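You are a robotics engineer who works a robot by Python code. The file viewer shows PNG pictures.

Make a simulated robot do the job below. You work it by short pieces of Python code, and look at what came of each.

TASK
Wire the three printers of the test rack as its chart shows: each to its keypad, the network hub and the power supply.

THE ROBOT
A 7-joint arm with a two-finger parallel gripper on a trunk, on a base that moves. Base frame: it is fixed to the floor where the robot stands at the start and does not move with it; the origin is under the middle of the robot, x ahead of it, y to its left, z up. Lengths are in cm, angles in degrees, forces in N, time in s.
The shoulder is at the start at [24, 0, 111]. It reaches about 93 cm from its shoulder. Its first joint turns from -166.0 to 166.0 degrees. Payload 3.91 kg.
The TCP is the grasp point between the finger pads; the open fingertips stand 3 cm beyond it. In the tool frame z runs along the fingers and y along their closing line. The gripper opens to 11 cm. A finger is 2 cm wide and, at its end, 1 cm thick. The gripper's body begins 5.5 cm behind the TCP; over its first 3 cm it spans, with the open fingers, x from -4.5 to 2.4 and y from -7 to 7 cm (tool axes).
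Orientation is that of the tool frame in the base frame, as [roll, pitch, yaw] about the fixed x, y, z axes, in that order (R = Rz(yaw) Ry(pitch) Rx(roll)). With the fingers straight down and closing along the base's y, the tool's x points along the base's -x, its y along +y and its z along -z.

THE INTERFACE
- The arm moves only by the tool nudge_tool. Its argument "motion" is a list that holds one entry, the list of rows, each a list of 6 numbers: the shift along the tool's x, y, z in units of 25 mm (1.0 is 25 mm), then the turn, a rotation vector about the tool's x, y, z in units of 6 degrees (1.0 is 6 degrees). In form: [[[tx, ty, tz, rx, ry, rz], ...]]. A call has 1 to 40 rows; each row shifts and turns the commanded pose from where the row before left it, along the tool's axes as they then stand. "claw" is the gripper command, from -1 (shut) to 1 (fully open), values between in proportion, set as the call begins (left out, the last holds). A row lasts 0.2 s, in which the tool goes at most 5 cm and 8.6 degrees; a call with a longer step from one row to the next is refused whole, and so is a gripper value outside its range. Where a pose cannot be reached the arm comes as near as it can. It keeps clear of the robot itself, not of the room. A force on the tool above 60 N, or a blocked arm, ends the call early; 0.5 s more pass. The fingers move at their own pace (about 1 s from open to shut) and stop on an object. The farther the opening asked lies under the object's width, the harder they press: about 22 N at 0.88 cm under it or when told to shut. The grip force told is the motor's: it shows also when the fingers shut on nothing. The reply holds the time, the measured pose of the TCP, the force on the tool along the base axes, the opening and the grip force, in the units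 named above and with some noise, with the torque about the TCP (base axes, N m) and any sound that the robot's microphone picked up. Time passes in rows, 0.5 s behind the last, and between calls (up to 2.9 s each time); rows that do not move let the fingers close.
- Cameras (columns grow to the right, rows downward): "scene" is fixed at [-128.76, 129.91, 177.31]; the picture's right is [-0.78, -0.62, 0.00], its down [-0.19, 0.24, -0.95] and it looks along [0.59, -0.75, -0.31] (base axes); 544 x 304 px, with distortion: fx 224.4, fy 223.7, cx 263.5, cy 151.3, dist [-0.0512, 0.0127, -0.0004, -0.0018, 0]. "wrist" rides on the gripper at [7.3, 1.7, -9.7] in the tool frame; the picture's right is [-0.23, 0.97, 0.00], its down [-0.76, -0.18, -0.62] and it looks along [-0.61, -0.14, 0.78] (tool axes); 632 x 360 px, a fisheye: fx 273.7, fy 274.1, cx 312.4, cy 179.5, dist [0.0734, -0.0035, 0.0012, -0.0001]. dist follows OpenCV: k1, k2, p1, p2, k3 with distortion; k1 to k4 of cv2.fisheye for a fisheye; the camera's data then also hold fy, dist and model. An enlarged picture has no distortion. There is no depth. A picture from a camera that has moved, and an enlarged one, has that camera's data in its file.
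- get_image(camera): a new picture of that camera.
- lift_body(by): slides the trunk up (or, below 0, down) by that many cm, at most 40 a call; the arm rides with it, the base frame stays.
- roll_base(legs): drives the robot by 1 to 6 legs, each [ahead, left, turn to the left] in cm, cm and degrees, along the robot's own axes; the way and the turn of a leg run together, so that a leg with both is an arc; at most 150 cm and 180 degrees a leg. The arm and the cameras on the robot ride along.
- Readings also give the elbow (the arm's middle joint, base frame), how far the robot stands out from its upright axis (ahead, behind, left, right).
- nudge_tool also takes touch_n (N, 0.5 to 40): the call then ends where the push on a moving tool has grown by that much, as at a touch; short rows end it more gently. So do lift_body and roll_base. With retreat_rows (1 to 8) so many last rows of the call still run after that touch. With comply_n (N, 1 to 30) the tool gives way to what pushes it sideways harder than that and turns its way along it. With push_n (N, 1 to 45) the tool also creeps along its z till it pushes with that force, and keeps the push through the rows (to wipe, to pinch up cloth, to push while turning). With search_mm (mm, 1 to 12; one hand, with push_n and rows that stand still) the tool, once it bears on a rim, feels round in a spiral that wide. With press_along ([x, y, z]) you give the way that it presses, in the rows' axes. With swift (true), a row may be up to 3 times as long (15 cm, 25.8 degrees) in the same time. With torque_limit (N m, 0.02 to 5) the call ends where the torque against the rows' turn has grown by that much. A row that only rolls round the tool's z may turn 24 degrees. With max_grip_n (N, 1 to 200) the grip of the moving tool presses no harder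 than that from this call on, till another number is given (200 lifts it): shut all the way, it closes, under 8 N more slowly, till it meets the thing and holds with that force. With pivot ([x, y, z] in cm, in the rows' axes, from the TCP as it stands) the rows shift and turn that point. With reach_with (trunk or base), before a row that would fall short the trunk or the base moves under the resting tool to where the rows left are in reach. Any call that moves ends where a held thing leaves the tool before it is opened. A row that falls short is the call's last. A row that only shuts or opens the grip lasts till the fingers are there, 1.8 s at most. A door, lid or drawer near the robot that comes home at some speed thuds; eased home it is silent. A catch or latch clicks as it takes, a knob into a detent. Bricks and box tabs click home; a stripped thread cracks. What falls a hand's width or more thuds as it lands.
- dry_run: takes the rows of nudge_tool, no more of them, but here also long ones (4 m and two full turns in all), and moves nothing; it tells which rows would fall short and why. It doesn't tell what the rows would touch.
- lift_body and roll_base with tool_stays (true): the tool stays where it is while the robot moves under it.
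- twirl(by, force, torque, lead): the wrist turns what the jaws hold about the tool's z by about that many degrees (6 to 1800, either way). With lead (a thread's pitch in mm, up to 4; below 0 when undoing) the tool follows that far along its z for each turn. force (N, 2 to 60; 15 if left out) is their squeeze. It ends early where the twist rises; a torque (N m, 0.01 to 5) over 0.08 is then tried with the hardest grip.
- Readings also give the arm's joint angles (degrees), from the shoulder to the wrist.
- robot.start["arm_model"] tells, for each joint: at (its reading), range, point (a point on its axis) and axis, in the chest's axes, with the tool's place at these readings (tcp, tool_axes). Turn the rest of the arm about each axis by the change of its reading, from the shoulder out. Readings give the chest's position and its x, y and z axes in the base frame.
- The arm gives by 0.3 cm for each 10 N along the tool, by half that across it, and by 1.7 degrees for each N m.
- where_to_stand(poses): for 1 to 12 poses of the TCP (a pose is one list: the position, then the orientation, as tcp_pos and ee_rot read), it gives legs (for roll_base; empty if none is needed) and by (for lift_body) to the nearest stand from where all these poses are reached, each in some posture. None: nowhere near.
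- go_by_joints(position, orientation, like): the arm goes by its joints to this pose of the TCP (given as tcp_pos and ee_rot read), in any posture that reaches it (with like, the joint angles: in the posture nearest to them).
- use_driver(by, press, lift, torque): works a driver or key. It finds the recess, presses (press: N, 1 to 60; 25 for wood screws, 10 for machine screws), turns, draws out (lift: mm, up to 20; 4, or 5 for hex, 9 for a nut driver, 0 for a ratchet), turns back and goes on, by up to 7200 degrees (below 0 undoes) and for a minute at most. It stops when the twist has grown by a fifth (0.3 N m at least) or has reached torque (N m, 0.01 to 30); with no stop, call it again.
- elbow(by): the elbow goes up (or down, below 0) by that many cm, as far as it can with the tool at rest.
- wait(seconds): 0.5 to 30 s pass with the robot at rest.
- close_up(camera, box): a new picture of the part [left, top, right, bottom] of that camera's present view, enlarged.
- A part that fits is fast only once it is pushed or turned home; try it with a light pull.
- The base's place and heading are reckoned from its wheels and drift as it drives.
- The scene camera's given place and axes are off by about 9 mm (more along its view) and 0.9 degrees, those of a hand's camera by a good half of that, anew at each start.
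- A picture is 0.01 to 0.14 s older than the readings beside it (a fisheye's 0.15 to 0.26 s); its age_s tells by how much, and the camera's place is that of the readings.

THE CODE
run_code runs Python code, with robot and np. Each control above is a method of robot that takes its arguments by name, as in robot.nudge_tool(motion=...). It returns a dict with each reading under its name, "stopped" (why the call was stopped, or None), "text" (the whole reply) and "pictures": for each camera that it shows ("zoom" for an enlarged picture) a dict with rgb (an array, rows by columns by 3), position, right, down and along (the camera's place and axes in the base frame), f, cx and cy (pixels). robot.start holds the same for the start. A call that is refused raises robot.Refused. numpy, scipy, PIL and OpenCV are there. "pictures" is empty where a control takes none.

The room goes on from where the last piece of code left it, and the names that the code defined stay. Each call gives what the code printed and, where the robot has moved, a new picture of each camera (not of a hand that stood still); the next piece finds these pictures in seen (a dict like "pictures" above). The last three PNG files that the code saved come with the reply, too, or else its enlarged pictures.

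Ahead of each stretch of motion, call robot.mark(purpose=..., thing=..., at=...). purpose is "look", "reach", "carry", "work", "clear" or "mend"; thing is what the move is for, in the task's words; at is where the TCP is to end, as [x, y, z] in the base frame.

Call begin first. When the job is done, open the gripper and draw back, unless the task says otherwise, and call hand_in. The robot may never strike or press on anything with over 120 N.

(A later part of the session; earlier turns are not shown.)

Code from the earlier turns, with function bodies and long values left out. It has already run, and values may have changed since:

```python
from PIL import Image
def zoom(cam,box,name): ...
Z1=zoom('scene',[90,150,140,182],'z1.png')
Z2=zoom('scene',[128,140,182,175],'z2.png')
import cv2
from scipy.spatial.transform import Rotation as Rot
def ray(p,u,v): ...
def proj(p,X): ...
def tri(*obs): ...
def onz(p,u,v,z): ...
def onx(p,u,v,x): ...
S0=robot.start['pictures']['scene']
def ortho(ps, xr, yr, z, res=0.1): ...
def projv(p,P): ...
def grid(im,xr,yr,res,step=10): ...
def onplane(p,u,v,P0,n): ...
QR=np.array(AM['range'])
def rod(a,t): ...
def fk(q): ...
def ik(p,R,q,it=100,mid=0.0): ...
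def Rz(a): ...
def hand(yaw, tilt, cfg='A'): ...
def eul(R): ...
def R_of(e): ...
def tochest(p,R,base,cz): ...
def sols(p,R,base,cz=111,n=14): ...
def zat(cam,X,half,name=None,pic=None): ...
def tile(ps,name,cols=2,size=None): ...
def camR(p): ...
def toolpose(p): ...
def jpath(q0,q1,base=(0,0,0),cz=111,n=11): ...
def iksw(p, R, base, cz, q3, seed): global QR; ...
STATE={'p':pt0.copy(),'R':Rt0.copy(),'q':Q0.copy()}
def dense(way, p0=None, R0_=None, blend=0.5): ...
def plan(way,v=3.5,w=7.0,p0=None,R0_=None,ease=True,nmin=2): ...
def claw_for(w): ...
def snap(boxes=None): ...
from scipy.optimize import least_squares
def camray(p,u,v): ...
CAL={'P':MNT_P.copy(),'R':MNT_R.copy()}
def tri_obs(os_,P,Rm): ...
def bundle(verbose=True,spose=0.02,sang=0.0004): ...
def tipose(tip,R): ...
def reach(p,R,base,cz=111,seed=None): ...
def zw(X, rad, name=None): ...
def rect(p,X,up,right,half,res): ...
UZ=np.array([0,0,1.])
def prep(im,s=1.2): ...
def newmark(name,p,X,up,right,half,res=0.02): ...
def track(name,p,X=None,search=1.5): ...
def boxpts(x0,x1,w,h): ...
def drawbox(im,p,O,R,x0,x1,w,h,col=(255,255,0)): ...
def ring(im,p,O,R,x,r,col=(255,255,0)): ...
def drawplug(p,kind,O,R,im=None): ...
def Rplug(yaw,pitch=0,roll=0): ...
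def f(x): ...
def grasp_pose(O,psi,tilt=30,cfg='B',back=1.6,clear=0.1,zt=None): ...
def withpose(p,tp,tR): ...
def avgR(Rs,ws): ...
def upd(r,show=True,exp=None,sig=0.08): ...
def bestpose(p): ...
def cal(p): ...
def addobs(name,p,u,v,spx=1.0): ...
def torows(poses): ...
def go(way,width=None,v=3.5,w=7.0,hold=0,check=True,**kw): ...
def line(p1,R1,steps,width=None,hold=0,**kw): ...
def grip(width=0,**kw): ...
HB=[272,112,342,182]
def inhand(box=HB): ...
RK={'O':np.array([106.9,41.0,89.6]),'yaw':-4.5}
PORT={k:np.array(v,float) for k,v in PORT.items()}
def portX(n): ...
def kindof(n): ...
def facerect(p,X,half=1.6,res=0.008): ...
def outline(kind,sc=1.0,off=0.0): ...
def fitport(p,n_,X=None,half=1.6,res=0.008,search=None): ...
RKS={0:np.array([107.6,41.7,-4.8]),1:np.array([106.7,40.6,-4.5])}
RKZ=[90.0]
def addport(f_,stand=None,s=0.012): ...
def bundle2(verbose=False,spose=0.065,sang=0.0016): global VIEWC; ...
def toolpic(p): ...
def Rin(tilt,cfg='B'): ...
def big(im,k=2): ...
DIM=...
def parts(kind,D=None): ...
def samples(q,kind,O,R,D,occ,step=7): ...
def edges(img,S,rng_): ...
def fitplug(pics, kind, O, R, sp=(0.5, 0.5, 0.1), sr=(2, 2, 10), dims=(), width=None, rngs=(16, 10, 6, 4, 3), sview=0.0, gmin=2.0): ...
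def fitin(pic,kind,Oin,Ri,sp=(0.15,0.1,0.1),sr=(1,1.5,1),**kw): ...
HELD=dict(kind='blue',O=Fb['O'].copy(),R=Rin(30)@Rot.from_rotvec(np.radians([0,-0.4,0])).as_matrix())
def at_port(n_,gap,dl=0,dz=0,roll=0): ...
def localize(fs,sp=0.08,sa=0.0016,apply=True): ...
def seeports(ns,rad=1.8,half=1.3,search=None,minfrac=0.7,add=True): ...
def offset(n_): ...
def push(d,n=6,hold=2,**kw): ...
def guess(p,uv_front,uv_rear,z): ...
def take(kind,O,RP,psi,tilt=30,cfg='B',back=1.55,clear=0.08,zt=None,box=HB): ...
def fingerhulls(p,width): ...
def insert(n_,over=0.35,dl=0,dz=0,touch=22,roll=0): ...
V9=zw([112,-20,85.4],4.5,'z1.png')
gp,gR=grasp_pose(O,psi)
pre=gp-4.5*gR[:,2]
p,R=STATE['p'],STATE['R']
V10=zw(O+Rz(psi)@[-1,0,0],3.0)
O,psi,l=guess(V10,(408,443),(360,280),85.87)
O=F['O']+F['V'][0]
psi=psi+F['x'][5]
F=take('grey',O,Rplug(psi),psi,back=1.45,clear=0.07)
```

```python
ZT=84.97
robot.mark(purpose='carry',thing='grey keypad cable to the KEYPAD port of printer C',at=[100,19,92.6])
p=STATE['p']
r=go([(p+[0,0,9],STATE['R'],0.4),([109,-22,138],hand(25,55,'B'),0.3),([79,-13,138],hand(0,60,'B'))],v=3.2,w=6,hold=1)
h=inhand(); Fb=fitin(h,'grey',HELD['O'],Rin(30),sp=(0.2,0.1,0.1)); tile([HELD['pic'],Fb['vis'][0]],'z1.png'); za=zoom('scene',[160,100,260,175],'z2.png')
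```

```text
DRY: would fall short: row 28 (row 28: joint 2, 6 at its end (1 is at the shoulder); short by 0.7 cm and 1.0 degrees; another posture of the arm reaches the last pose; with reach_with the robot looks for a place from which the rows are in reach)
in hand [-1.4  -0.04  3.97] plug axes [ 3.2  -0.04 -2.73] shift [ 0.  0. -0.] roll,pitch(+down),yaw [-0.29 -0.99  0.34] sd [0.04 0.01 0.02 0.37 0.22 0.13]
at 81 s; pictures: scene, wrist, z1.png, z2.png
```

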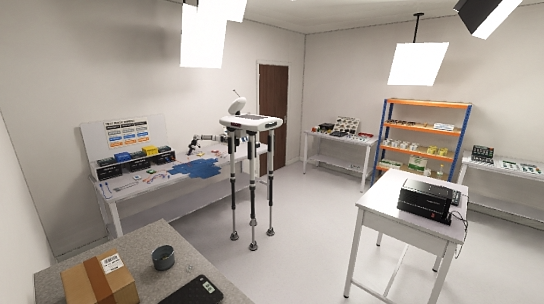

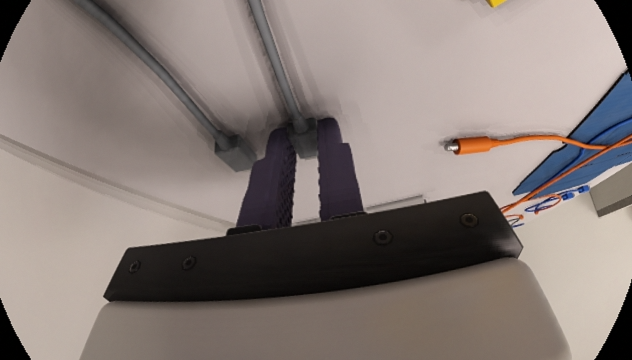

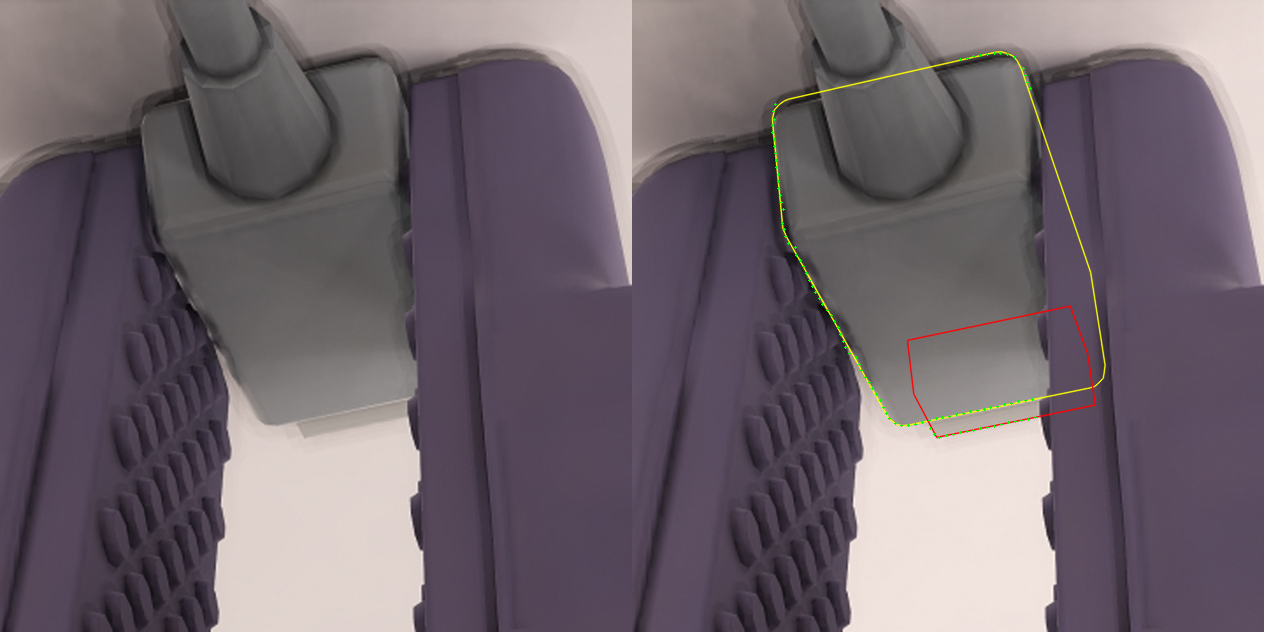

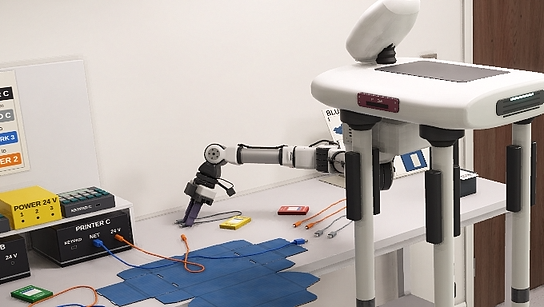

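```python
def go(way,width=None,v=3.5,w=7.0,hold=0,check=True,**kw):
    rows,poses=plan(way,v,w); rows=rows+[[0.]*6]*hold
    if width is not None: kw['claw']=claw_for(width)
    if check:
        chk=rows if len(rows)<=40 else torows(poses[::2]+[poses[-1]])
        d=robot.dry_run(motion=[chk])
        if 'every row is in reach' not in d['text']: raise RuntimeError('DRY (%d rows): '%len(chk)+d['text'])
    for i in range(0,len(rows),40):
        r=robot.nudge_tool(motion=[rows[i:i+40]],**kw)
        if r['stopped']: break
    return upd(r,exp=poses[-1],sig=0.1)
p=STATE['p']
r=go([(p+[0,0,9],STATE['R'],0.4),([109,-22,138],hand(25,60,'B'),0.3),([82,-12,137],hand(0,75,'B'))],v=3.2,w=6,hold=1)
h=inhand(); Fb=fitin(h,'grey',HELD['O'],Rin(30),sp=(0.2,0.1,0.1)); tile([HELD['pic'],Fb['vis'][0]],'z1.png'); za=zoom('scene',[160,100,260,175],'z2.png')
```

```text
t 86.6 stop None | p [ 81.97 -11.66 136.82] rot [-178.32   74.99 -178.05] | F [0.5, -0.1, -0.6] T [0.02, 0.03, 0.0] | grip 1.5 21.9 
   q [25.3, 121.0, -51.1, 117.3, 57.5, -111.6, 80.2] elbow [71.02, -45.05, 131.09] base [19.36, -34.88, -0.3] cz 110.65 [] 
   dev [-0.03  0.34 -0.18] [-0.44 -0.    0.33]
in hand [-1.42 -0.03  4.01] plug axes [ 3.24 -0.03 -2.76] shift [ 0.04  0.01 -0.03] roll,pitch(+down),yaw [-0.03 -0.09  0.73] sd [0.04 0.01 0.02 0.35 0.22 0.13]
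at 87 s; pictures: scene, wrist, z1.png, z2.png
```

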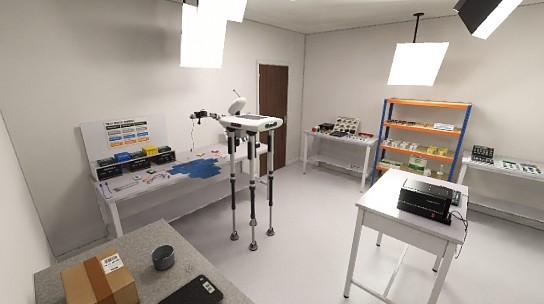

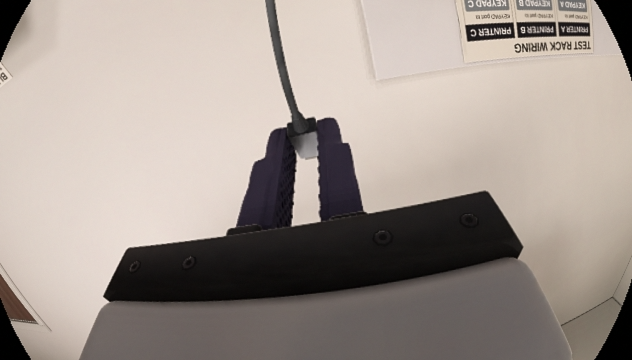

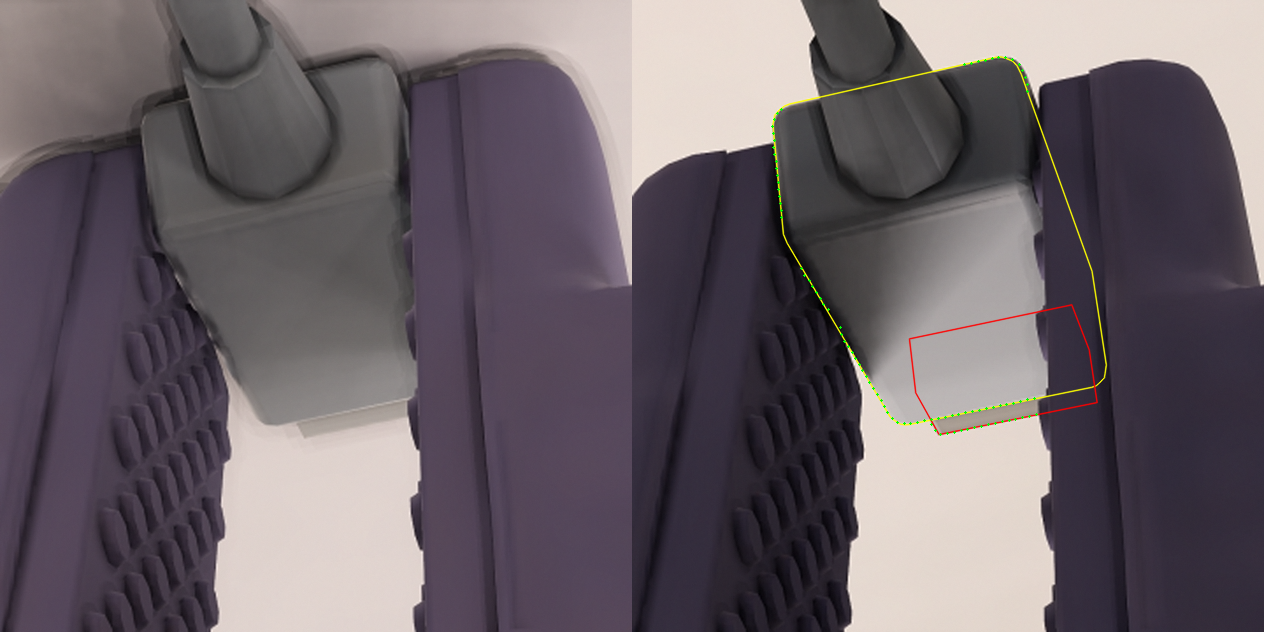

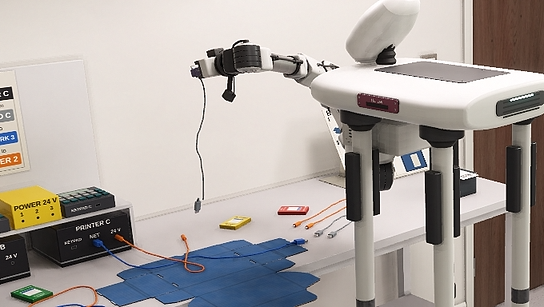

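```python
def hangz(pic,u,v,xy):
    o,d=ray(pic,u,v); t=((np.array(xy)-o[:2])@d[:2])/(d[:2]@d[:2]); return o+t*d
print(hangz(za,197,213,[81,-12]),hangz(za,195,71,[84,-12]))
r=robot.roll_base(legs=[[-6.4,4,0],[0,26,0]]); upd(r); STAND=2; RKS[2]=RKS[1].copy()
za=zoom('scene',[150,115,230,180],'z2.png')
```

```text
[84.01 -7.33 98.22] [ 84.34 -11.48 137.25]
t 93.5 stop None | p [ 75.74  18.47 136.81] rot [-178.46   74.77 -178.67] | F [-0.1, 0.5, -0.4] T [0.03, 0.0, -0.02] | grip 1.5 21.8 
   q [24.9, 121.3, -51.5, 116.9, 57.5, -111.9, 80.5] elbow [64.87, -14.6, 130.94] base [12.82, -4.69, 0.1] cz 110.69 [] 
   dev None None
at 94 s; pictures: scene, wrist, z2.png
```

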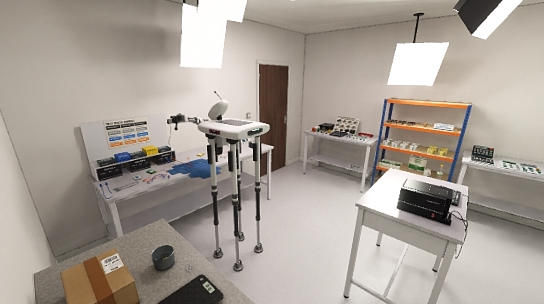

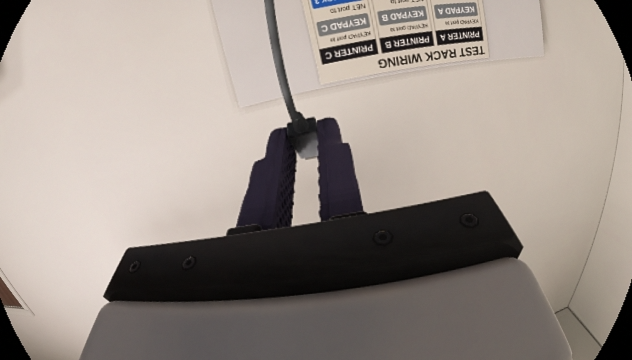

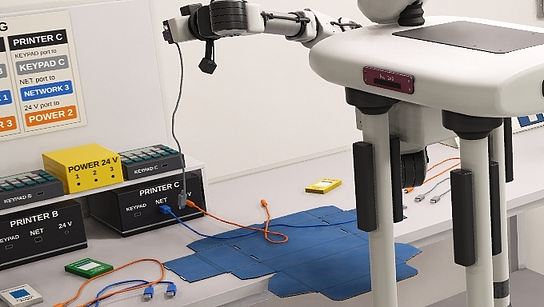

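```python
zb=zoom('scene',[168,150,186,164],'z1.png')
print(hangz(za,182,211,[75,18.5]))
```

```text
[76.82 21.96 98.99]
at 97 s; pictures: z1.png
```

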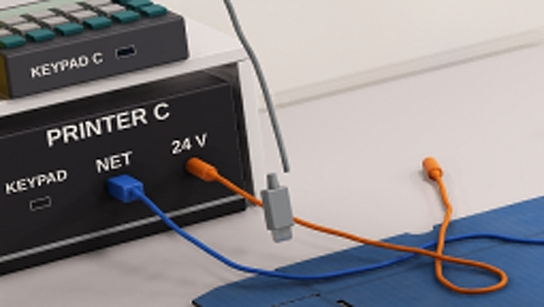

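```python
HELD['O']=Rin(30)@np.array([3.16,-0.03,-2.71])
p1,R1=at_port('Ck',7,0,7)
r=go([([71,17,128],hand(0,72,'B'),0.45),([76,17.5,119],hand(0,58,'B')),([86,19,106],hand(-3,38,'B')),(p1,R1)],v=2.8,w=6,hold=1)
good,vis=seeports(['C24','B24','Bn','Bk','KB','P1','KC'][1:],rad=3.2,half=2.6,add=False)
tile(vis,'z1.png',3,400); za=zoom('scene',[140,140,205,180],'z2.png')
```

```text
t 104.0 stop None | p [93.77 19.48 99.73] rot [-179.88   30.44  175.64] | F [0.2, -0.5, 0.4] T [-0.01, 0.01, 0.04] | grip 1.5 22.3 
   q [20.2, 94.3, -84.6, 96.4, 64.9, -89.7, 79.8] elbow [71.72, -13.96, 114.19] base [12.82, -4.72, 0.1] cz 111.14 [] 
   dev [-0.16  0.04  0.07] [-0.14 -0.43 -0.06]
  B24 [0.2  0.18] scale 0.959 frac 1.00
  Bn [0.25 0.18] scale 0.975 frac 1.00
  Bk [0.3  0.18] scale 0.987 frac 1.00
  KB [0.22 0.09] scale 0.991 frac 1.00
  P1 [0.73 0.86] scale -0.000 frac 0.85
  KC [ 0.38 -1.55] scale 0.998 frac 0.28
at 104 s; pictures: scene, wrist, z1.png, z2.png
```

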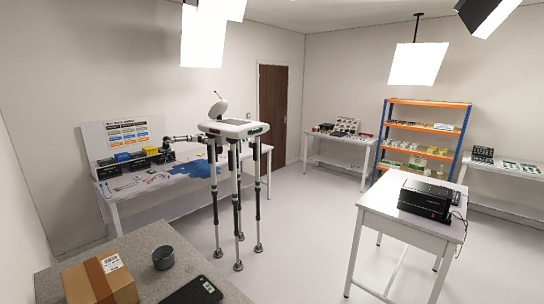

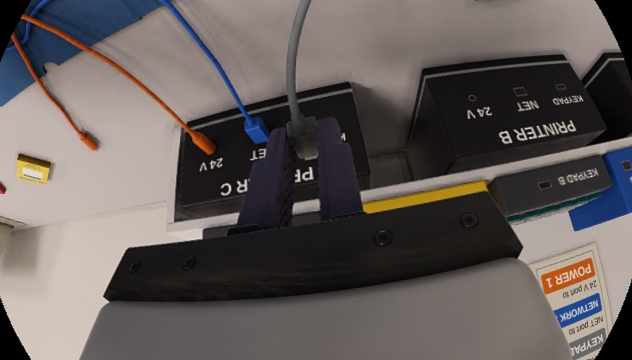

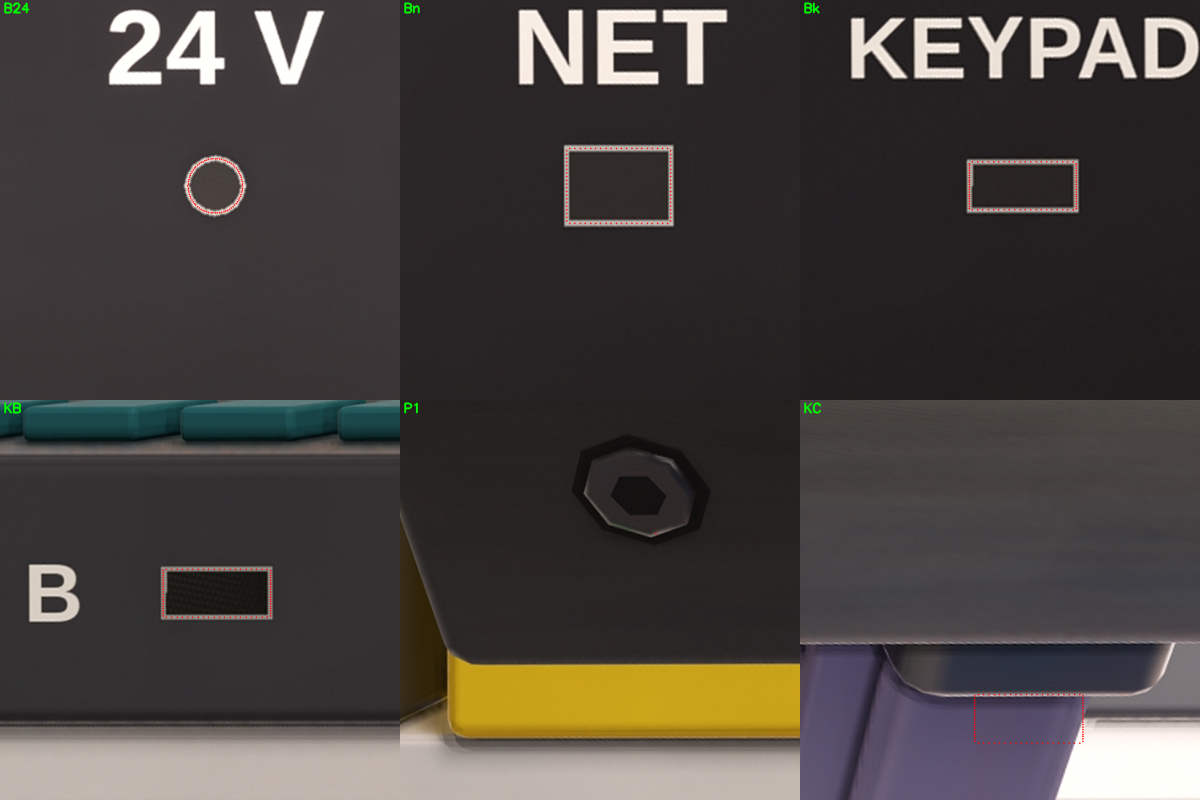

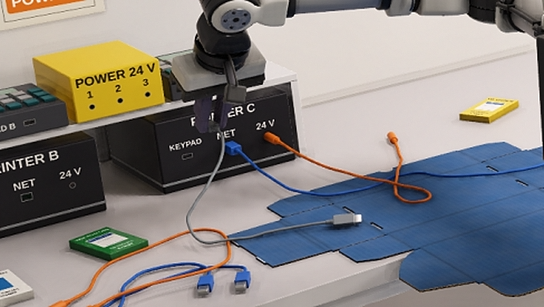

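```python
LM={}; LMT={}
def portX(n): return RK['O']+Rz(RK['yaw'])@(PORT[n] if n in PORT else LM[n])
def rackfit(fs):
    # after a drive: shift and turn the rack model so that it fits this view
    tp,tR=STATE['p'],STATE['R']; O0=RK['O'].copy(); y0=RK['yaw']; piv=tp.copy()
    def f(x):
        R=Rot.from_rotvec(np.r_[x[4:6],0]).as_matrix()@tR; o=tp+[0,0,x[3]]+R@CAL['P']; r=[x[:2]/2.0,[x[2]/1.0,x[3]/0.07],x[4:6]/0.0016]
        for f_ in fs:
            l=PORT[f_['n']] if f_['n'] in PORT else LM[f_['n']]
            d=R@CAL['R']@camray(f_['pic'],*f_['uv']); v=O0+np.r_[x[:2],0]+Rz(y0+x[2])@l-o; dist=np.linalg.norm(v); r.append((v-dist*d)/max(0.015,0.0005*dist))
        return np.concatenate(r)
    s=least_squares(f,np.zeros(6),loss='soft_l1',f_scale=2,x_scale=[.1,.1,.1,.1,.002,.002]); x=s.x
    RK['O']=O0+np.r_[x[:2],0]; RK['yaw']=y0+x[2]; RKS[STAND]=np.r_[RK['O'][:2],RK['yaw']]
    print('rack moved',x[:3],'sd',np.sqrt(np.diag(np.linalg.inv(s.jac.T@s.jac)))[:3],'res',np.abs(s.fun[6:]).reshape(-1,3).max(1).round(1)); localize(fs)
def newlabel(name,pos,half,pic=None):
    LM[name]=np.array(pos,float); X=portX(name); pic=zw(X,np.hypot(*half)*1.1) if pic is None else pic
    LMT[name]=(rect(pic,X,UZ,Rz(RK['yaw'])@[0,-1,0],half,0.015),half); return LMT[name][0]
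def seelabels(ns,search=0.7,minsc=0.75):
    fs=[];vis=[]
    for n_ in ns:
        t,half=LMT[n_]; X=portX(n_); pic=zw(X,np.hypot(*half)*1.05+search); rt=Rz(RK['yaw'])@[0,-1,0]; res=0.015
        im=rect(pic,X,UZ,rt,(half[0]+search,half[1]+search),res); g=lambda a: cv2.GaussianBlur(cv2.cvtColor(a,cv2.COLOR_RGB2GRAY).astype(np.float32),(0,0),1.5)
        m=cv2.matchTemplate(g(im),g(t),cv2.TM_CCOEFF_NORMED); _,sc_,_,(j,i)=cv2.minMaxLoc(m); di=dj=0
        if 0<i<m.shape[0]-1 and 0<j<m.shape[1]-1:
            di=0.5*(m[i-1,j]-m[i+1,j])/(m[i-1,j]-2*m[i,j]+m[i+1,j]); dj=0.5*(m[i,j-1]-m[i,j+1])/(m[i,j-1]-2*m[i,j]+m[i,j+1])
        else: sc_=0
        a=(j+dj-(m.shape[1]-1)/2)*res; b=-(i+di-(m.shape[0]-1)/2)*res; Y=X+a*rt+b*UZ
        print('  ',n_,np.round([a,b],3),'score %.2f'%sc_); vis.append(im)
        if sc_>minsc: fs.append(dict(n=n_,Y=Y,uv=proj(cal(pic),Y),pic=pic,ab=(a,b)))
    return fs,vis
rackfit(good)
ims=[newlabel('tB24',PORT['B24']+[0,0,1.85],(0.65,1.6)),newlabel('tBn',PORT['Bn']+[0,0,1.85],(0.65,1.6)),newlabel('tBk',PORT['Bk']+[0,0,1.85],(0.65,2.6)),newlabel('tKB',PORT['KB']+[0,4.6,0],(0.6,2.9))]
for k in 'AC':
    for s_ in ('24','n','k'): LM['t'+k+s_]=PORT[k+s_]+[0,0,1.85]; LMT['t'+k+s_]=LMT['tB'+s_]
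fs,vis=seelabels(['tC24']); tile(ims+vis,'z1.png',3)
```

```text
rack moved [ 0.2  -0.08  0.04] sd [0.04 0.03 0.17] res [0.3 0.1 0.1 0.3]
localize: dp [ 0.    0.   -0.04] dr [-0.    0.03  0.  ] res [0.3 0.1 0.1 0.3]
   tC24 [0.01 0.01] score 0.99
at 104 s; pictures: z1.png
```

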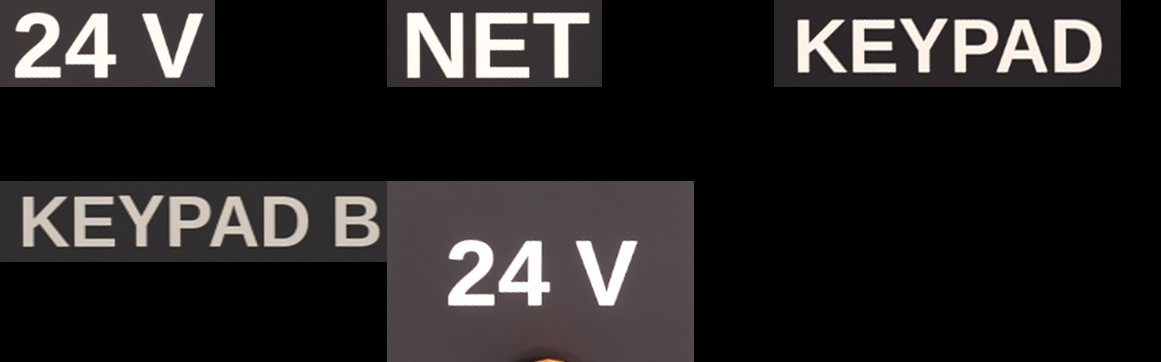

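```python
def drawport(im,p,n_,col=(0,255,255)):
    q=cal(p); rt=Rz(RK['yaw'])@[0,-1,0]
    for a,b in outline(kindof(n_),0.98): u,v=proj(q,portX(n_)+a*rt+b*UZ); cv2.circle(im,(int(round(u)),int(round(v))),1,col,-1)
def check(n_,ports=(),labels=(),sp=0.1,refit=True,box=HB):
    good,vis=seeports(ports) if ports else ([],[]); fs,v2=seelabels(labels) if labels else ([],[])
    localize(good+fs,sp=sp)
    h=inhand(box); F=fitin(h,HELD['kind'],HELD['O'],HELD['R'],sp=(0.1,0.06,0.06),sr=(1,1.5,1))
    if refit: HELD['O']=F['O']; HELD['R']=HELD['R']@Rot.from_rotvec(np.radians([0,F['x'][4],0])).as_matrix()
    offset(n_); im=F['vis'][0]; drawport(im,h,n_); tile([h,im],'z1.png'); HELD['last']=h
def lineup(n_,ports=(),labels=(),gap=0.6):
    p1,R1=at_port(n_,gap); p0,_=at_port(n_,gap+2.6,0,0.5)
    r=go([(p0,R1,0.4),(p1,R1)],v=2.0,hold=2); check(n_,ports,labels)
rackfit(good+fs)
lineup('Ck',['B24','Bn','Bk'],['tC24'])
```

```text
rack moved [-0.01 -0.    0.  ] sd [0.03 0.02 0.08] res [0.2 0.1 0.1 0.1 0.1]
localize: dp [-0.   -0.   -0.01] dr [0.01 0.01 0.  ] res [0.2 0.1 0.1 0.1 0.1]
t 106.4 stop None | p [100.57  18.85  92.74] rot [179.7   29.96 175.82] | F [-0.1, 0.1, -1.0] T [-0.02, 0.01, 0.0] | grip 1.5 21.6 
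   q [16.9, 89.9, -89.2, 82.6, 61.6, -80.5, 71.9] elbow [72.34, -12.15, 110.23] base [12.82, -4.72, 0.1] cz 110.02 ['mean force: [0.24, 0.09, -0.05]'] 
   dev [ 0.12 -0.03  0.08] [0.26 0.02 0.29]
  B24 [0.13 0.03] scale 0.961 frac 1.00
  Bn [0.15 0.03] scale 0.977 frac 1.00
  Bk [0.18 0.04] scale 0.987 frac 1.00
   tC24 [0.05 0.  ] score 1.00
localize: dp [-0.04  0.08  0.01] dr [-0.03  0.    0.04] res [0.1 0.1 0.1 0.1]
in hand [-1.41 -0.03  3.97] plug axes [ 3.21 -0.03 -2.74] shift [ 0.05 -0.   -0.03] roll,pitch(+down),yaw [ 0.25 -0.24  0.5 ] sd [0.05 0.01 0.02 0.37 0.22 0.12]
nose - port (in,left,up) [-0.5   0.1   0.04] angles [ 0.24 -0.19  0.33]
at 106 s; pictures: scene, wrist, z1.png
```

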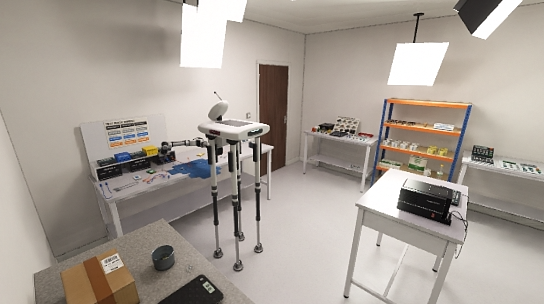

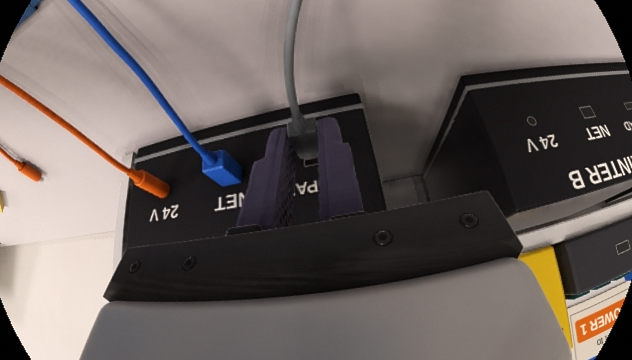

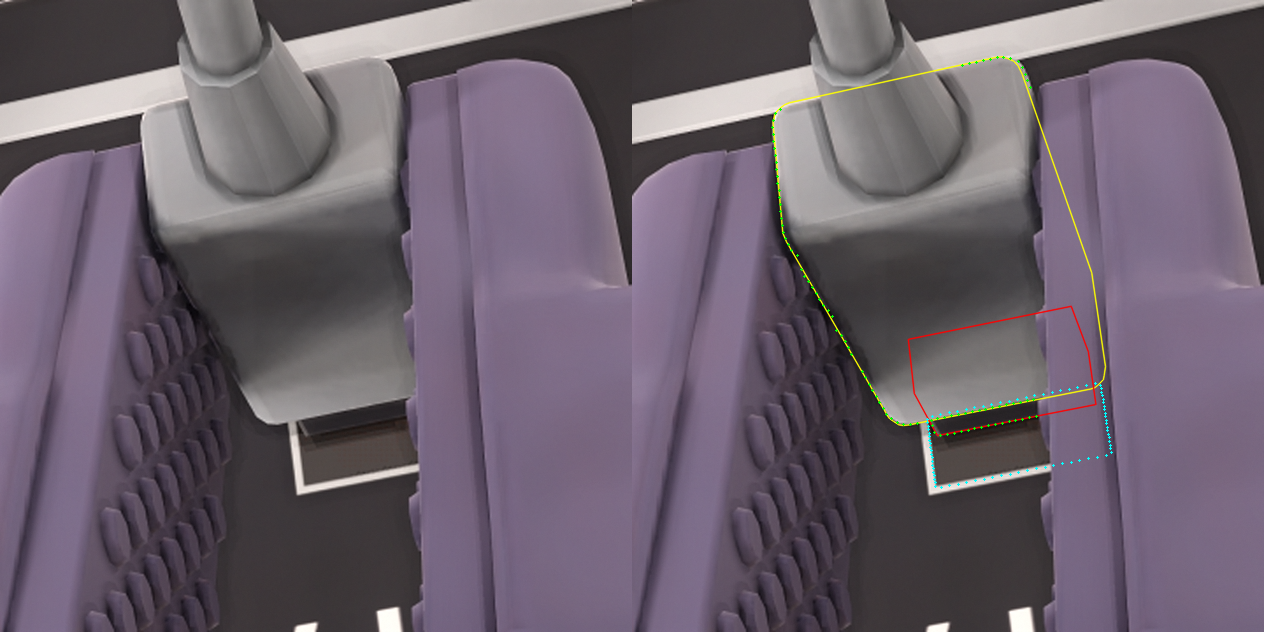

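```python
def after(n_,ports=(),labels=(),box=HB):
    good,vis=seeports(ports,add=False) if ports else ([],[]); fs,v2=seelabels(labels) if labels else ([],[])
    localize(good+fs,sp=0.2,sa=0.003); h=inhand(box); F=fitin(h,HELD['kind'],HELD['O'],HELD['R'],sp=(0.2,0.06,0.1),sr=(1,2,1))
    Rr=Rz(RK['yaw']); print('body front - port',Rr.T@(STATE['p']+STATE['R']@F['O']-portX(n_))); tile([HELD['last'],h],'z1.png')
r=insert('Ck',over=0.45,dl=-0.03,dz=-0.03); after('Ck',['B24','Bn'],['tC24'])
```

```text
nose - port (in,left,up) [-0.5   0.1   0.04] angles [ 0.24 -0.19  0.33]
t 109.6 stop None | p [102.27  18.63  92.67] rot [-179.81   29.09  175.51] | F [-8.5, -0.5, 0.7] T [-0.06, 0.2, -0.04] | grip 1.5 22.4 
   q [15.1, 89.5, -88.7, 77.6, 62.2, -80.2, 69.0] elbow [72.58, -10.81, 109.7] base [12.82, -4.72, 0.1] cz 110.03 ['mean force: [-8.75, -1.29, 1.5]', 'heard: snap'] 
   dev None None
nose - port (in,left,up) [ 1.21 -0.13 -0.09] angles [-0.16  0.67 -0.26]
  B24 [0.21 0.04] scale 0.959 frac 1.00
  Bn [0.26 0.04] scale 0.973 frac 1.00
   tC24 [0.02 0.01] score 1.00
localize: dp [-0.09  0.11  0.02] dr [-0.01  0.    0.03] res [0.1 0.  0. ]
in hand [-1.3  -0.01  3.84] plug axes [ 3.03 -0.01 -2.68] shift [-0.16  0.02  0.07] roll,pitch(+down),yaw [-0.23  1.03  0.18] sd [0.05 0.01 0.02 0.35 0.32 0.13]
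body front - port [-0.05  0.01  0.01]
at 110 s; pictures: scene, wrist, z1.png
```

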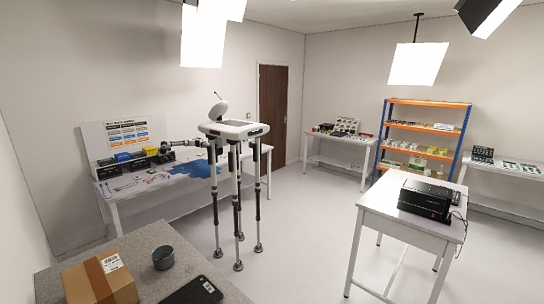

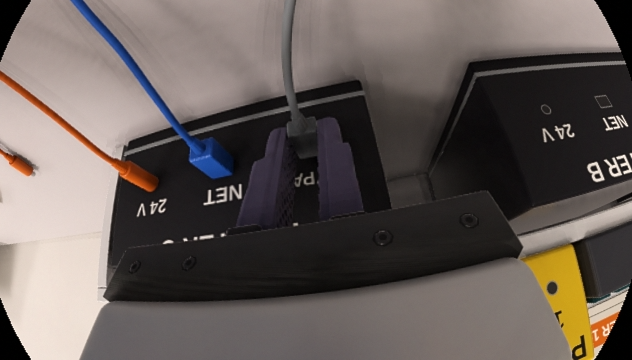

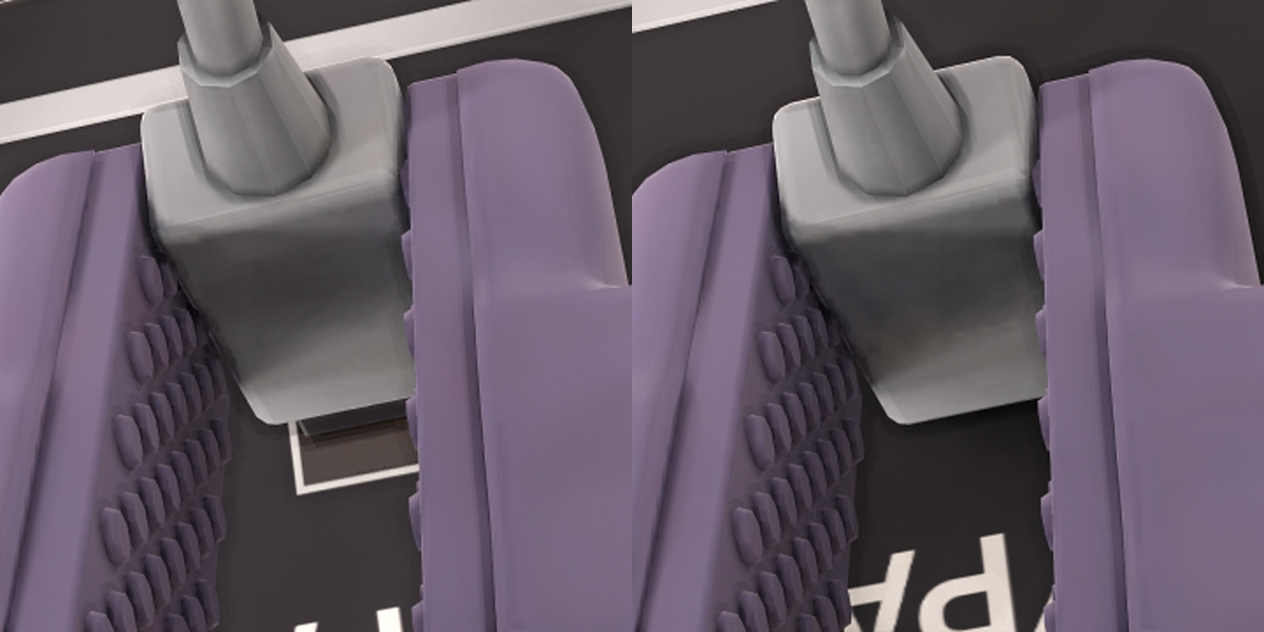

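```python
SP=[('Ak',Z1,160,240),('An',Z1,231,221),('A24',Z1,298,205),('KA',Z1,232,123),('N1',Z1,323,100),('N2',Z1,364,90),('N3',Z1,404,81),('KB',Z2,150,139),('Bk',Z2,92,238),('Bn',Z2,146,224),('B24',Z2,198,211),('P1',Z2,220,122),('P2',Z2,252,115),('P3',Z2,284,108),('KC',Z2,380,88),('Ck',Z2,329,177),('Cn',Z2,376,166),('C24',Z2,420,155)]
Rr0=Rz(RKS[0][2]); O0=np.r_[RKS[0][:2],RKZ[0]]
SC_P0=Rr0.T@(S0['position']-O0); SC_R0=Rr0.T@camR(S0)
def f(x):
    R=Rot.from_rotvec(x[3:]).as_matrix()@SC_R0; o=SC_P0+x[:3]; r=[x[:3]/1.0,x[3:]/0.016]
    for n_,p,u,v in SP:
        d=R@camray(p,u,v); w=PORT[n_]-o; r.append((w-np.linalg.norm(w)*d)/0.07)
    return np.concatenate(r)
s=least_squares(f,np.zeros(6),loss='soft_l1',x_scale=[1,1,1,.01,.01,.01]); print(s.x[:3],np.degrees(s.x[3:]),{n_[0]:round(float(e),2) for n_,e in zip(SP,np.linalg.norm(s.fun[6:].reshape(-1,3),axis=1)*0.07)})
SC_P=SC_P0+s.x[:3]; SC_R=Rot.from_rotvec(s.x[3:]).as_matrix()@SC_R0
def scal(p):
    Rr=Rz(RK['yaw']); M=Rr@SC_R; q=dict(p); q.update(position=RK['O']+Rr@SC_P,right=M[:,0],down=M[:,1],along=M[:,2],cal=True); return q
def zs(X,half=12,name=None):
    u,v=proj(scal(S0),X); z=scal(robot.close_up(camera='scene',box=[float(u-half),float(v-half*0.56),float(u+half),float(v+half*0.56)])['pictures']['zoom'])
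    if name: Image.fromarray(z['rgb']).save(name)
    return z
def smap(xr,yr,z=85.6,res=0.06,name='o1.png',halves=22):
    ps=[scal(S0)][:0]
    cs=[(x,y) for x in np.linspace(xr[0],xr[1],2*max(1,int(np.ceil((xr[1]-xr[0])/45)))+1)[1::2] for y in np.linspace(yr[0],yr[1],2*max(1,int(np.ceil((yr[1]-yr[0])/35)))+1)[1::2]]
    for x,y in cs: ps.append(zs([x,y,z],halves+6))
    Image.fromarray(grid(ortho(ps,xr,yr,z,res),xr,yr,res,5)).save(name); return ps
ps=smap((60,108),(-12,36)); zb=zs([72,8,85.5],10,'z2.png')
```

```text
[ 0.47 -0.87 -0.32] [-0.17  0.19  0.34] {'Ak': 0.06, 'An': 0.1, 'A24': 0.07, 'KA': 0.01, 'N1': 0.04, 'N2': 0.06, 'N3': 0.07, 'KB': 0.09, 'Bk': 0.01, 'Bn': 0.03, 'B24': 0.05, 'P1': 0.04, 'P2': 0.06, 'P3': 0.06, 'KC': 0.04, 'Ck': 0.11, 'Cn': 0.08, 'C24': 0.02}
at 110 s; pictures: o1.png, z2.png
```

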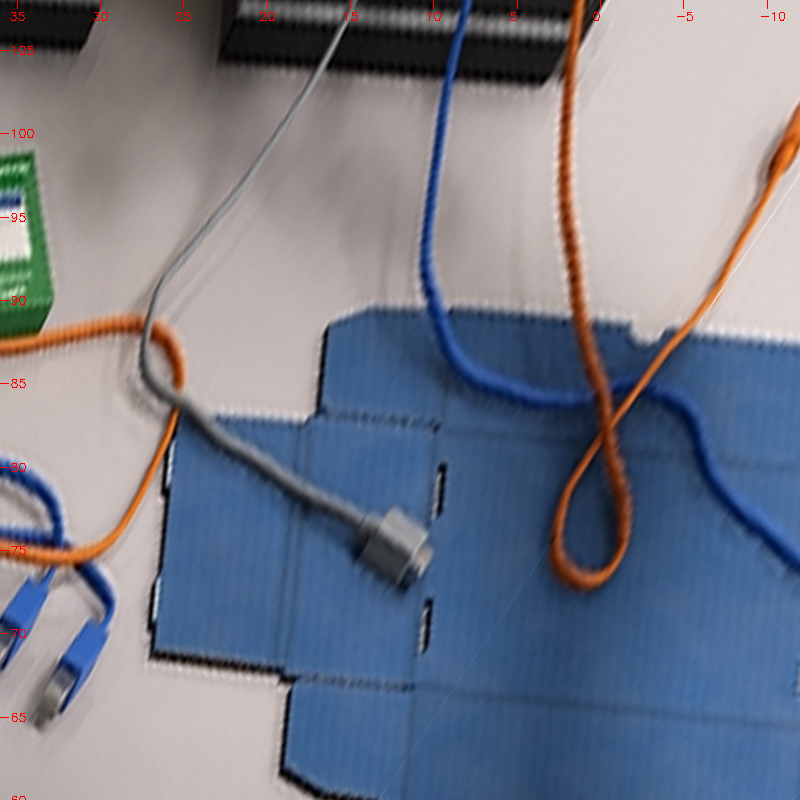

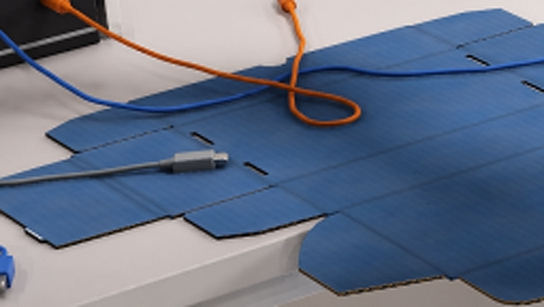

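```python
def scan(p,R,base=None,cz=None,q3s=(-145,-130,-110,-90,-70,-50,50,70,90,110,130,145),both=False):
    base=STATE['base'] if base is None else base; cz=STATE['cz'] if cz is None else cz
    global QR
    old=QR; QR=QR.copy(); QR[6]=[-400,400]; QR[4]=[-300,300]
    try:
        for q3 in q3s:
            pc,_=tochest(p,R,base,cz); az=np.degrees(np.arctan2(pc[1],pc[0]-10)); best=None
            for q7 in (-120,0,120):
                q,e=iksw(p,R,base,cz,q3,[-az-np.sign(q3)*35,95,q3,80,-np.sign(q3)*80,-90,q7])
                if best is None or e<best[1]-1e-3: best=(q,e)
                if e<0.01: break
            q,e=best; q[6]=(q[6]+180)%360-180
            el=Rz(base[2])@(fk(q)[2][3]+[14.1,0,cz])+[base[0],base[1],0]
            if e<0.3: print('  ',q.round(0),'elbow',el.round(0))
    finally: QR=old
for tl in (30,15):
    print('tilt',tl); scan(*grasp_pose([74.2,11.2,85.8],-122,tl,zt=85.3))
```

```text
tilt 30
   [   4.  122. -130.   99.  130.  -81. -170.] elbow [ 69.  -4. 127.]
   [  14.  106. -110.   99.  114.  -97. -160.] elbow [ 72. -10. 119.]
   [ -81.   84.   90.   99. -113.  -98.  102.] elbow [ 46.  30. 106.]
   [ -77.  106.  110.   99. -133.  -79.  114.] elbow [ 48.  29. 119.]
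   [ -67.  122.  130.   99. -153.  -68.  130.] elbow [ 52.  24. 127.]
tilt 15
   [  22.  113. -110.  110.  112.  -79. -160.] elbow [ 69. -14. 123.]
   [  27.   86.  -90.  110.   93. -105. -154.] elbow [ 71. -18. 108.]
   [ -83.   86.   90.  110. -102.  -93.   95.] elbow [ 44.  31. 108.]
   [ -79.  113.  110.  110. -123.  -68.  105.] elbow [ 47.  28. 123.]
at 110 s; pictures: none, as the robot has not moved
```

```python
nrm=Rz(RK['yaw'])@[1,0,0]
r=push(-nrm*0.55,3,hold=2)
assert r['ft_force'][0]>-3
robot.mark(purpose='clear',thing='grey plug in printer C',at=[98,19,99])
r=grip(3.6)
robot.mark(purpose='reach',thing='free end of the grey keypad cable of printer C',at=[76,14,88.5])
O=np.array([74.2,11.2,85.8]); psi=-122
gp,gR=grasp_pose(O,psi,zt=85.3); pre=gp-5*gR[:,2]
p,R=STATE['p'],STATE['R']
r=go([(p-9*R[:,2],R,0.45),([86,15,103],hand(70,28,'B')),([79,14,101],hand(160,26,'B')),(pre,gR)],v=3.2,w=8,hold=1)
V11=zw(O+Rz(psi)@[-1,0,0],3.5,'z1.png')
```

```text
t 110.7 stop None | p [102.19  18.71  92.68] rot [179.9   30.03 175.58] | F [7.3, 1.9, -0.6] T [0.02, -0.18, 0.1] | grip 1.5 22.0 
   q [15.7, 89.4, -88.8, 78.8, 61.2, -79.9, 69.7] elbow [72.89, -10.56, 109.48] base [12.83, -4.72, 0.1] cz 110.01 ['mean force: [5.66, 1.56, -0.28]'] 
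   dev None None
t 111.9 stop None | p [102.21  18.71  92.66] rot [-179.99   30.12  175.45] | F [-0.1, -0.9, -0.1] T [0.0, 0.0, 0.02] | grip 3.59 0.1 
   q [15.6, 89.4, -88.8, 78.7, 61.1, -79.9, 69.8] elbow [72.49, -11.01, 109.64] base [12.82, -4.72, 0.1] cz 110.02 ['mean force: [0.19, -0.07, 0.36]'] 
   dev [ 0.04 -0.02 -0.05] [-0.1  -0.08 -0.18]
t 119.4 stop None | p [76.96 15.95 93.13] rot [-179.46   30.5    58.31] | F [-0.1, -0.2, 1.1] T [0.02, 0.02, 0.01] | grip 3.59 0.0 
   q [13.1, 102.3, -100.9, 93.9, 112.9, -107.0, -159.2] elbow [71.96, -9.39, 117.1] base [12.82, -4.72, 0.1] cz 110.2 [] 
   dev [-0.2  0.   0.3] [-0.17  0.66  0.03]
at 119 s; pictures: scene, wrist, z1.png
```

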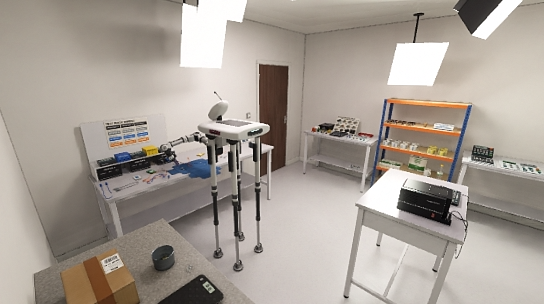

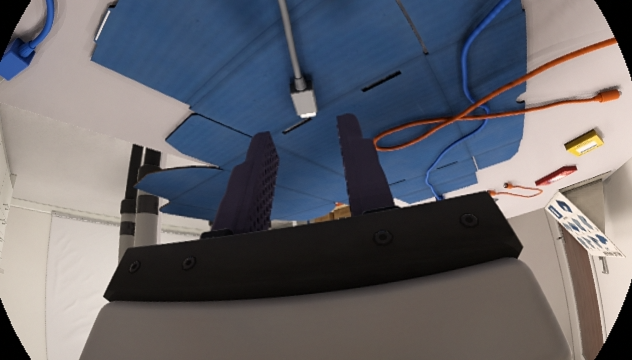

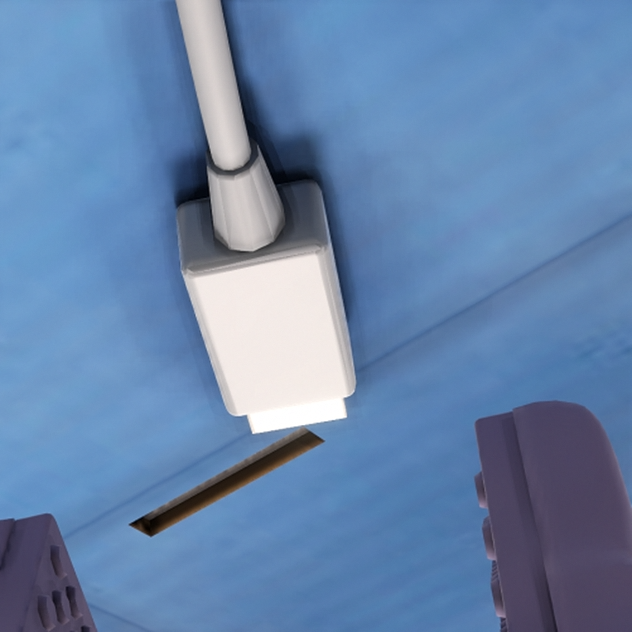

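```python
def fitfree(pic,kind,uvf,uvr,zaxis,sz=0.08,sr=(2,1.5,5),top=True,**kw):
    D=DIM[kind]; O,psi,l=guess(pic,uvf,uvr,zaxis+(D['H']/2-0.03 if top else 0)); O[2]=zaxis
    F=fitplug([cal(pic)],kind,O,Rplug(psi),sp=(0.5,0.5,sz),sr=sr,width=STATE['r']['grip_width'],**kw)
    psi2=np.degrees(np.arctan2(F['R'][1,0],F['R'][0,0]))
    print('len %.2f'%l,'O',F['O'],'psi %.1f'%psi2,'roll,pitch(+down)',F['x'][3:5],'sd',F['sd'][:6]); Image.fromarray(F['vis'][0]).save('z1.png'); return F['O'],psi2,F
O,psi,F=fitfree(V11,'grey',(294,404),(255,262),85.75,sz=0.2)
```

```text
len 2.59 O [73.86 11.62 85.75] psi -125.5 roll,pitch(+down) [ 0.17 -0.63] sd [0.05 0.   0.04 0.45 0.28 0.15]
at 119 s; pictures: z1.png
```

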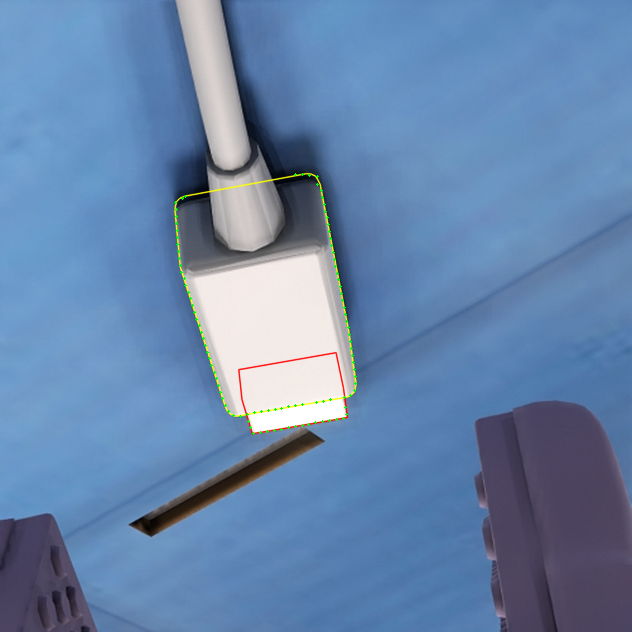

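```python
F=take('grey',O,Rplug(psi),psi,back=1.5,clear=0.08,zt=85.28)
```

```text
t 122.6 stop None | p [75.59 14.07 88.46] rot [-179.67   30.15   54.97] | F [0.1, -0.2, 0.3] T [0.02, 0.02, 0.0] | grip 3.59 0.0 
   q [15.9, 99.7, -104.5, 98.3, 110.7, -101.7, -155.4] elbow [72.19, -11.11, 115.37] base [12.82, -4.72, 0.1] cz 110.23 [] 
   dev [-0.02  0.02  0.  ] [0.04 0.32 0.29]
t 123.6 stop None | p [75.62 14.06 88.48] rot [-179.63   29.94   54.55] | F [-0.6, 0.4, 0.7] T [-0.05, 0.01, -0.01] | grip 1.48 21.7 
   q [16.1, 99.7, -104.5, 98.4, 110.6, -101.5, -155.0] elbow [72.21, -11.55, 115.3] base [12.82, -4.72, 0.1] cz 110.24 ['mean force: [-0.1, 0.03, 0.16]'] 
   dev [ 0.07 -0.03  0.04] [ 0.19 -0.1  -0.43]
in hand [-1.3  -0.    3.76] plug axes [ 3.01 -0.   -2.6 ] shift [-0.   -0.    0.12] roll,pitch(+down),yaw [-0.17 -1.17 -0.56] sd [0.04 0.01 0.02 0.36 0.23 0.11]
at 124 s; pictures: scene, wrist, z1.png
```

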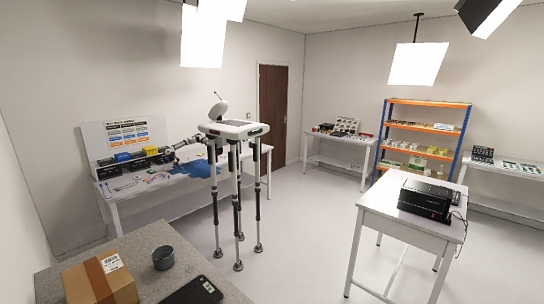

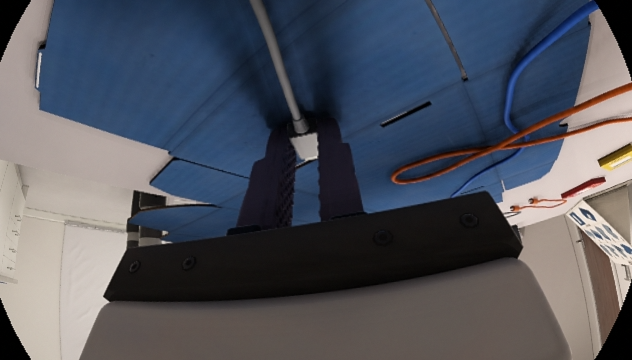

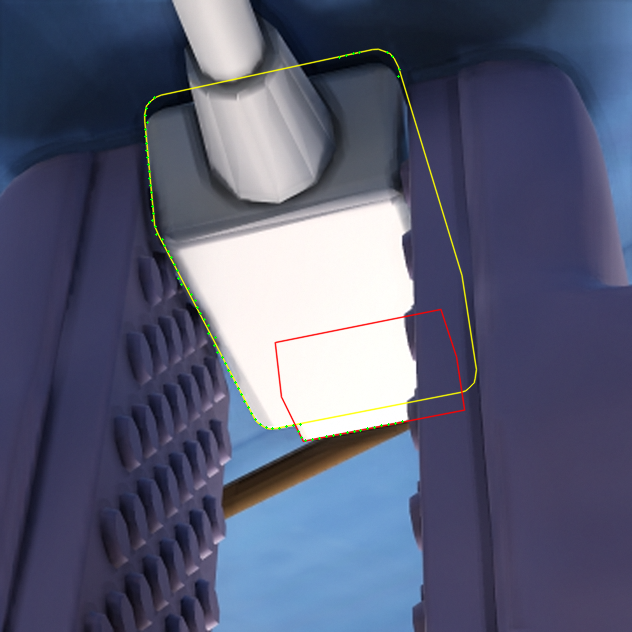

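```python
robot.mark(purpose='carry',thing='grey cable of printer C to KEYPAD C',at=[100,11,103])
p=STATE['p']; p1,R1=at_port('KC',4.5,0,1.0)
r=go([(p+[0,0,8],STATE['R'],0.4),([80,14,102],hand(160,28,'B')),([86,13,104],hand(70,28,'B')),(p1,R1)],v=3.0,w=8,hold=1)
h=inhand(); Fb=fitin(h,'grey',HELD['O'],Rin(30),sp=(0.2,0.1,0.1)); tile([HELD['pic'],Fb['vis'][0]],'z1.png'); za=zs([95,15,93],24,'z2.png')
```

```text
t 131.0 stop None | p [ 96.01  11.25 103.87] rot [179.98  30.1  175.82] | F [0.9, 0.9, -0.3] T [0.04, 0.01, 0.0] | grip 1.49 22.6 
   q [31.3, 108.9, -90.9, 97.6, 79.8, -77.2, 74.0] elbow [68.07, -19.41, 122.61] base [12.82, -4.72, 0.1] cz 110.88 [] 
   dev [-0.13  0.07  0.01] [ 0.01 -0.1   0.15]
in hand [-1.36  0.03  3.87] plug axes [ 3.11  0.03 -2.67] shift [ 0.1   0.03 -0.07] roll,pitch(+down),yaw [-0.21 -0.3   1.01] sd [0.03 0.01 0.02 0.36 0.2  0.12]
at 131 s; pictures: scene, wrist, z1.png, z2.png
```

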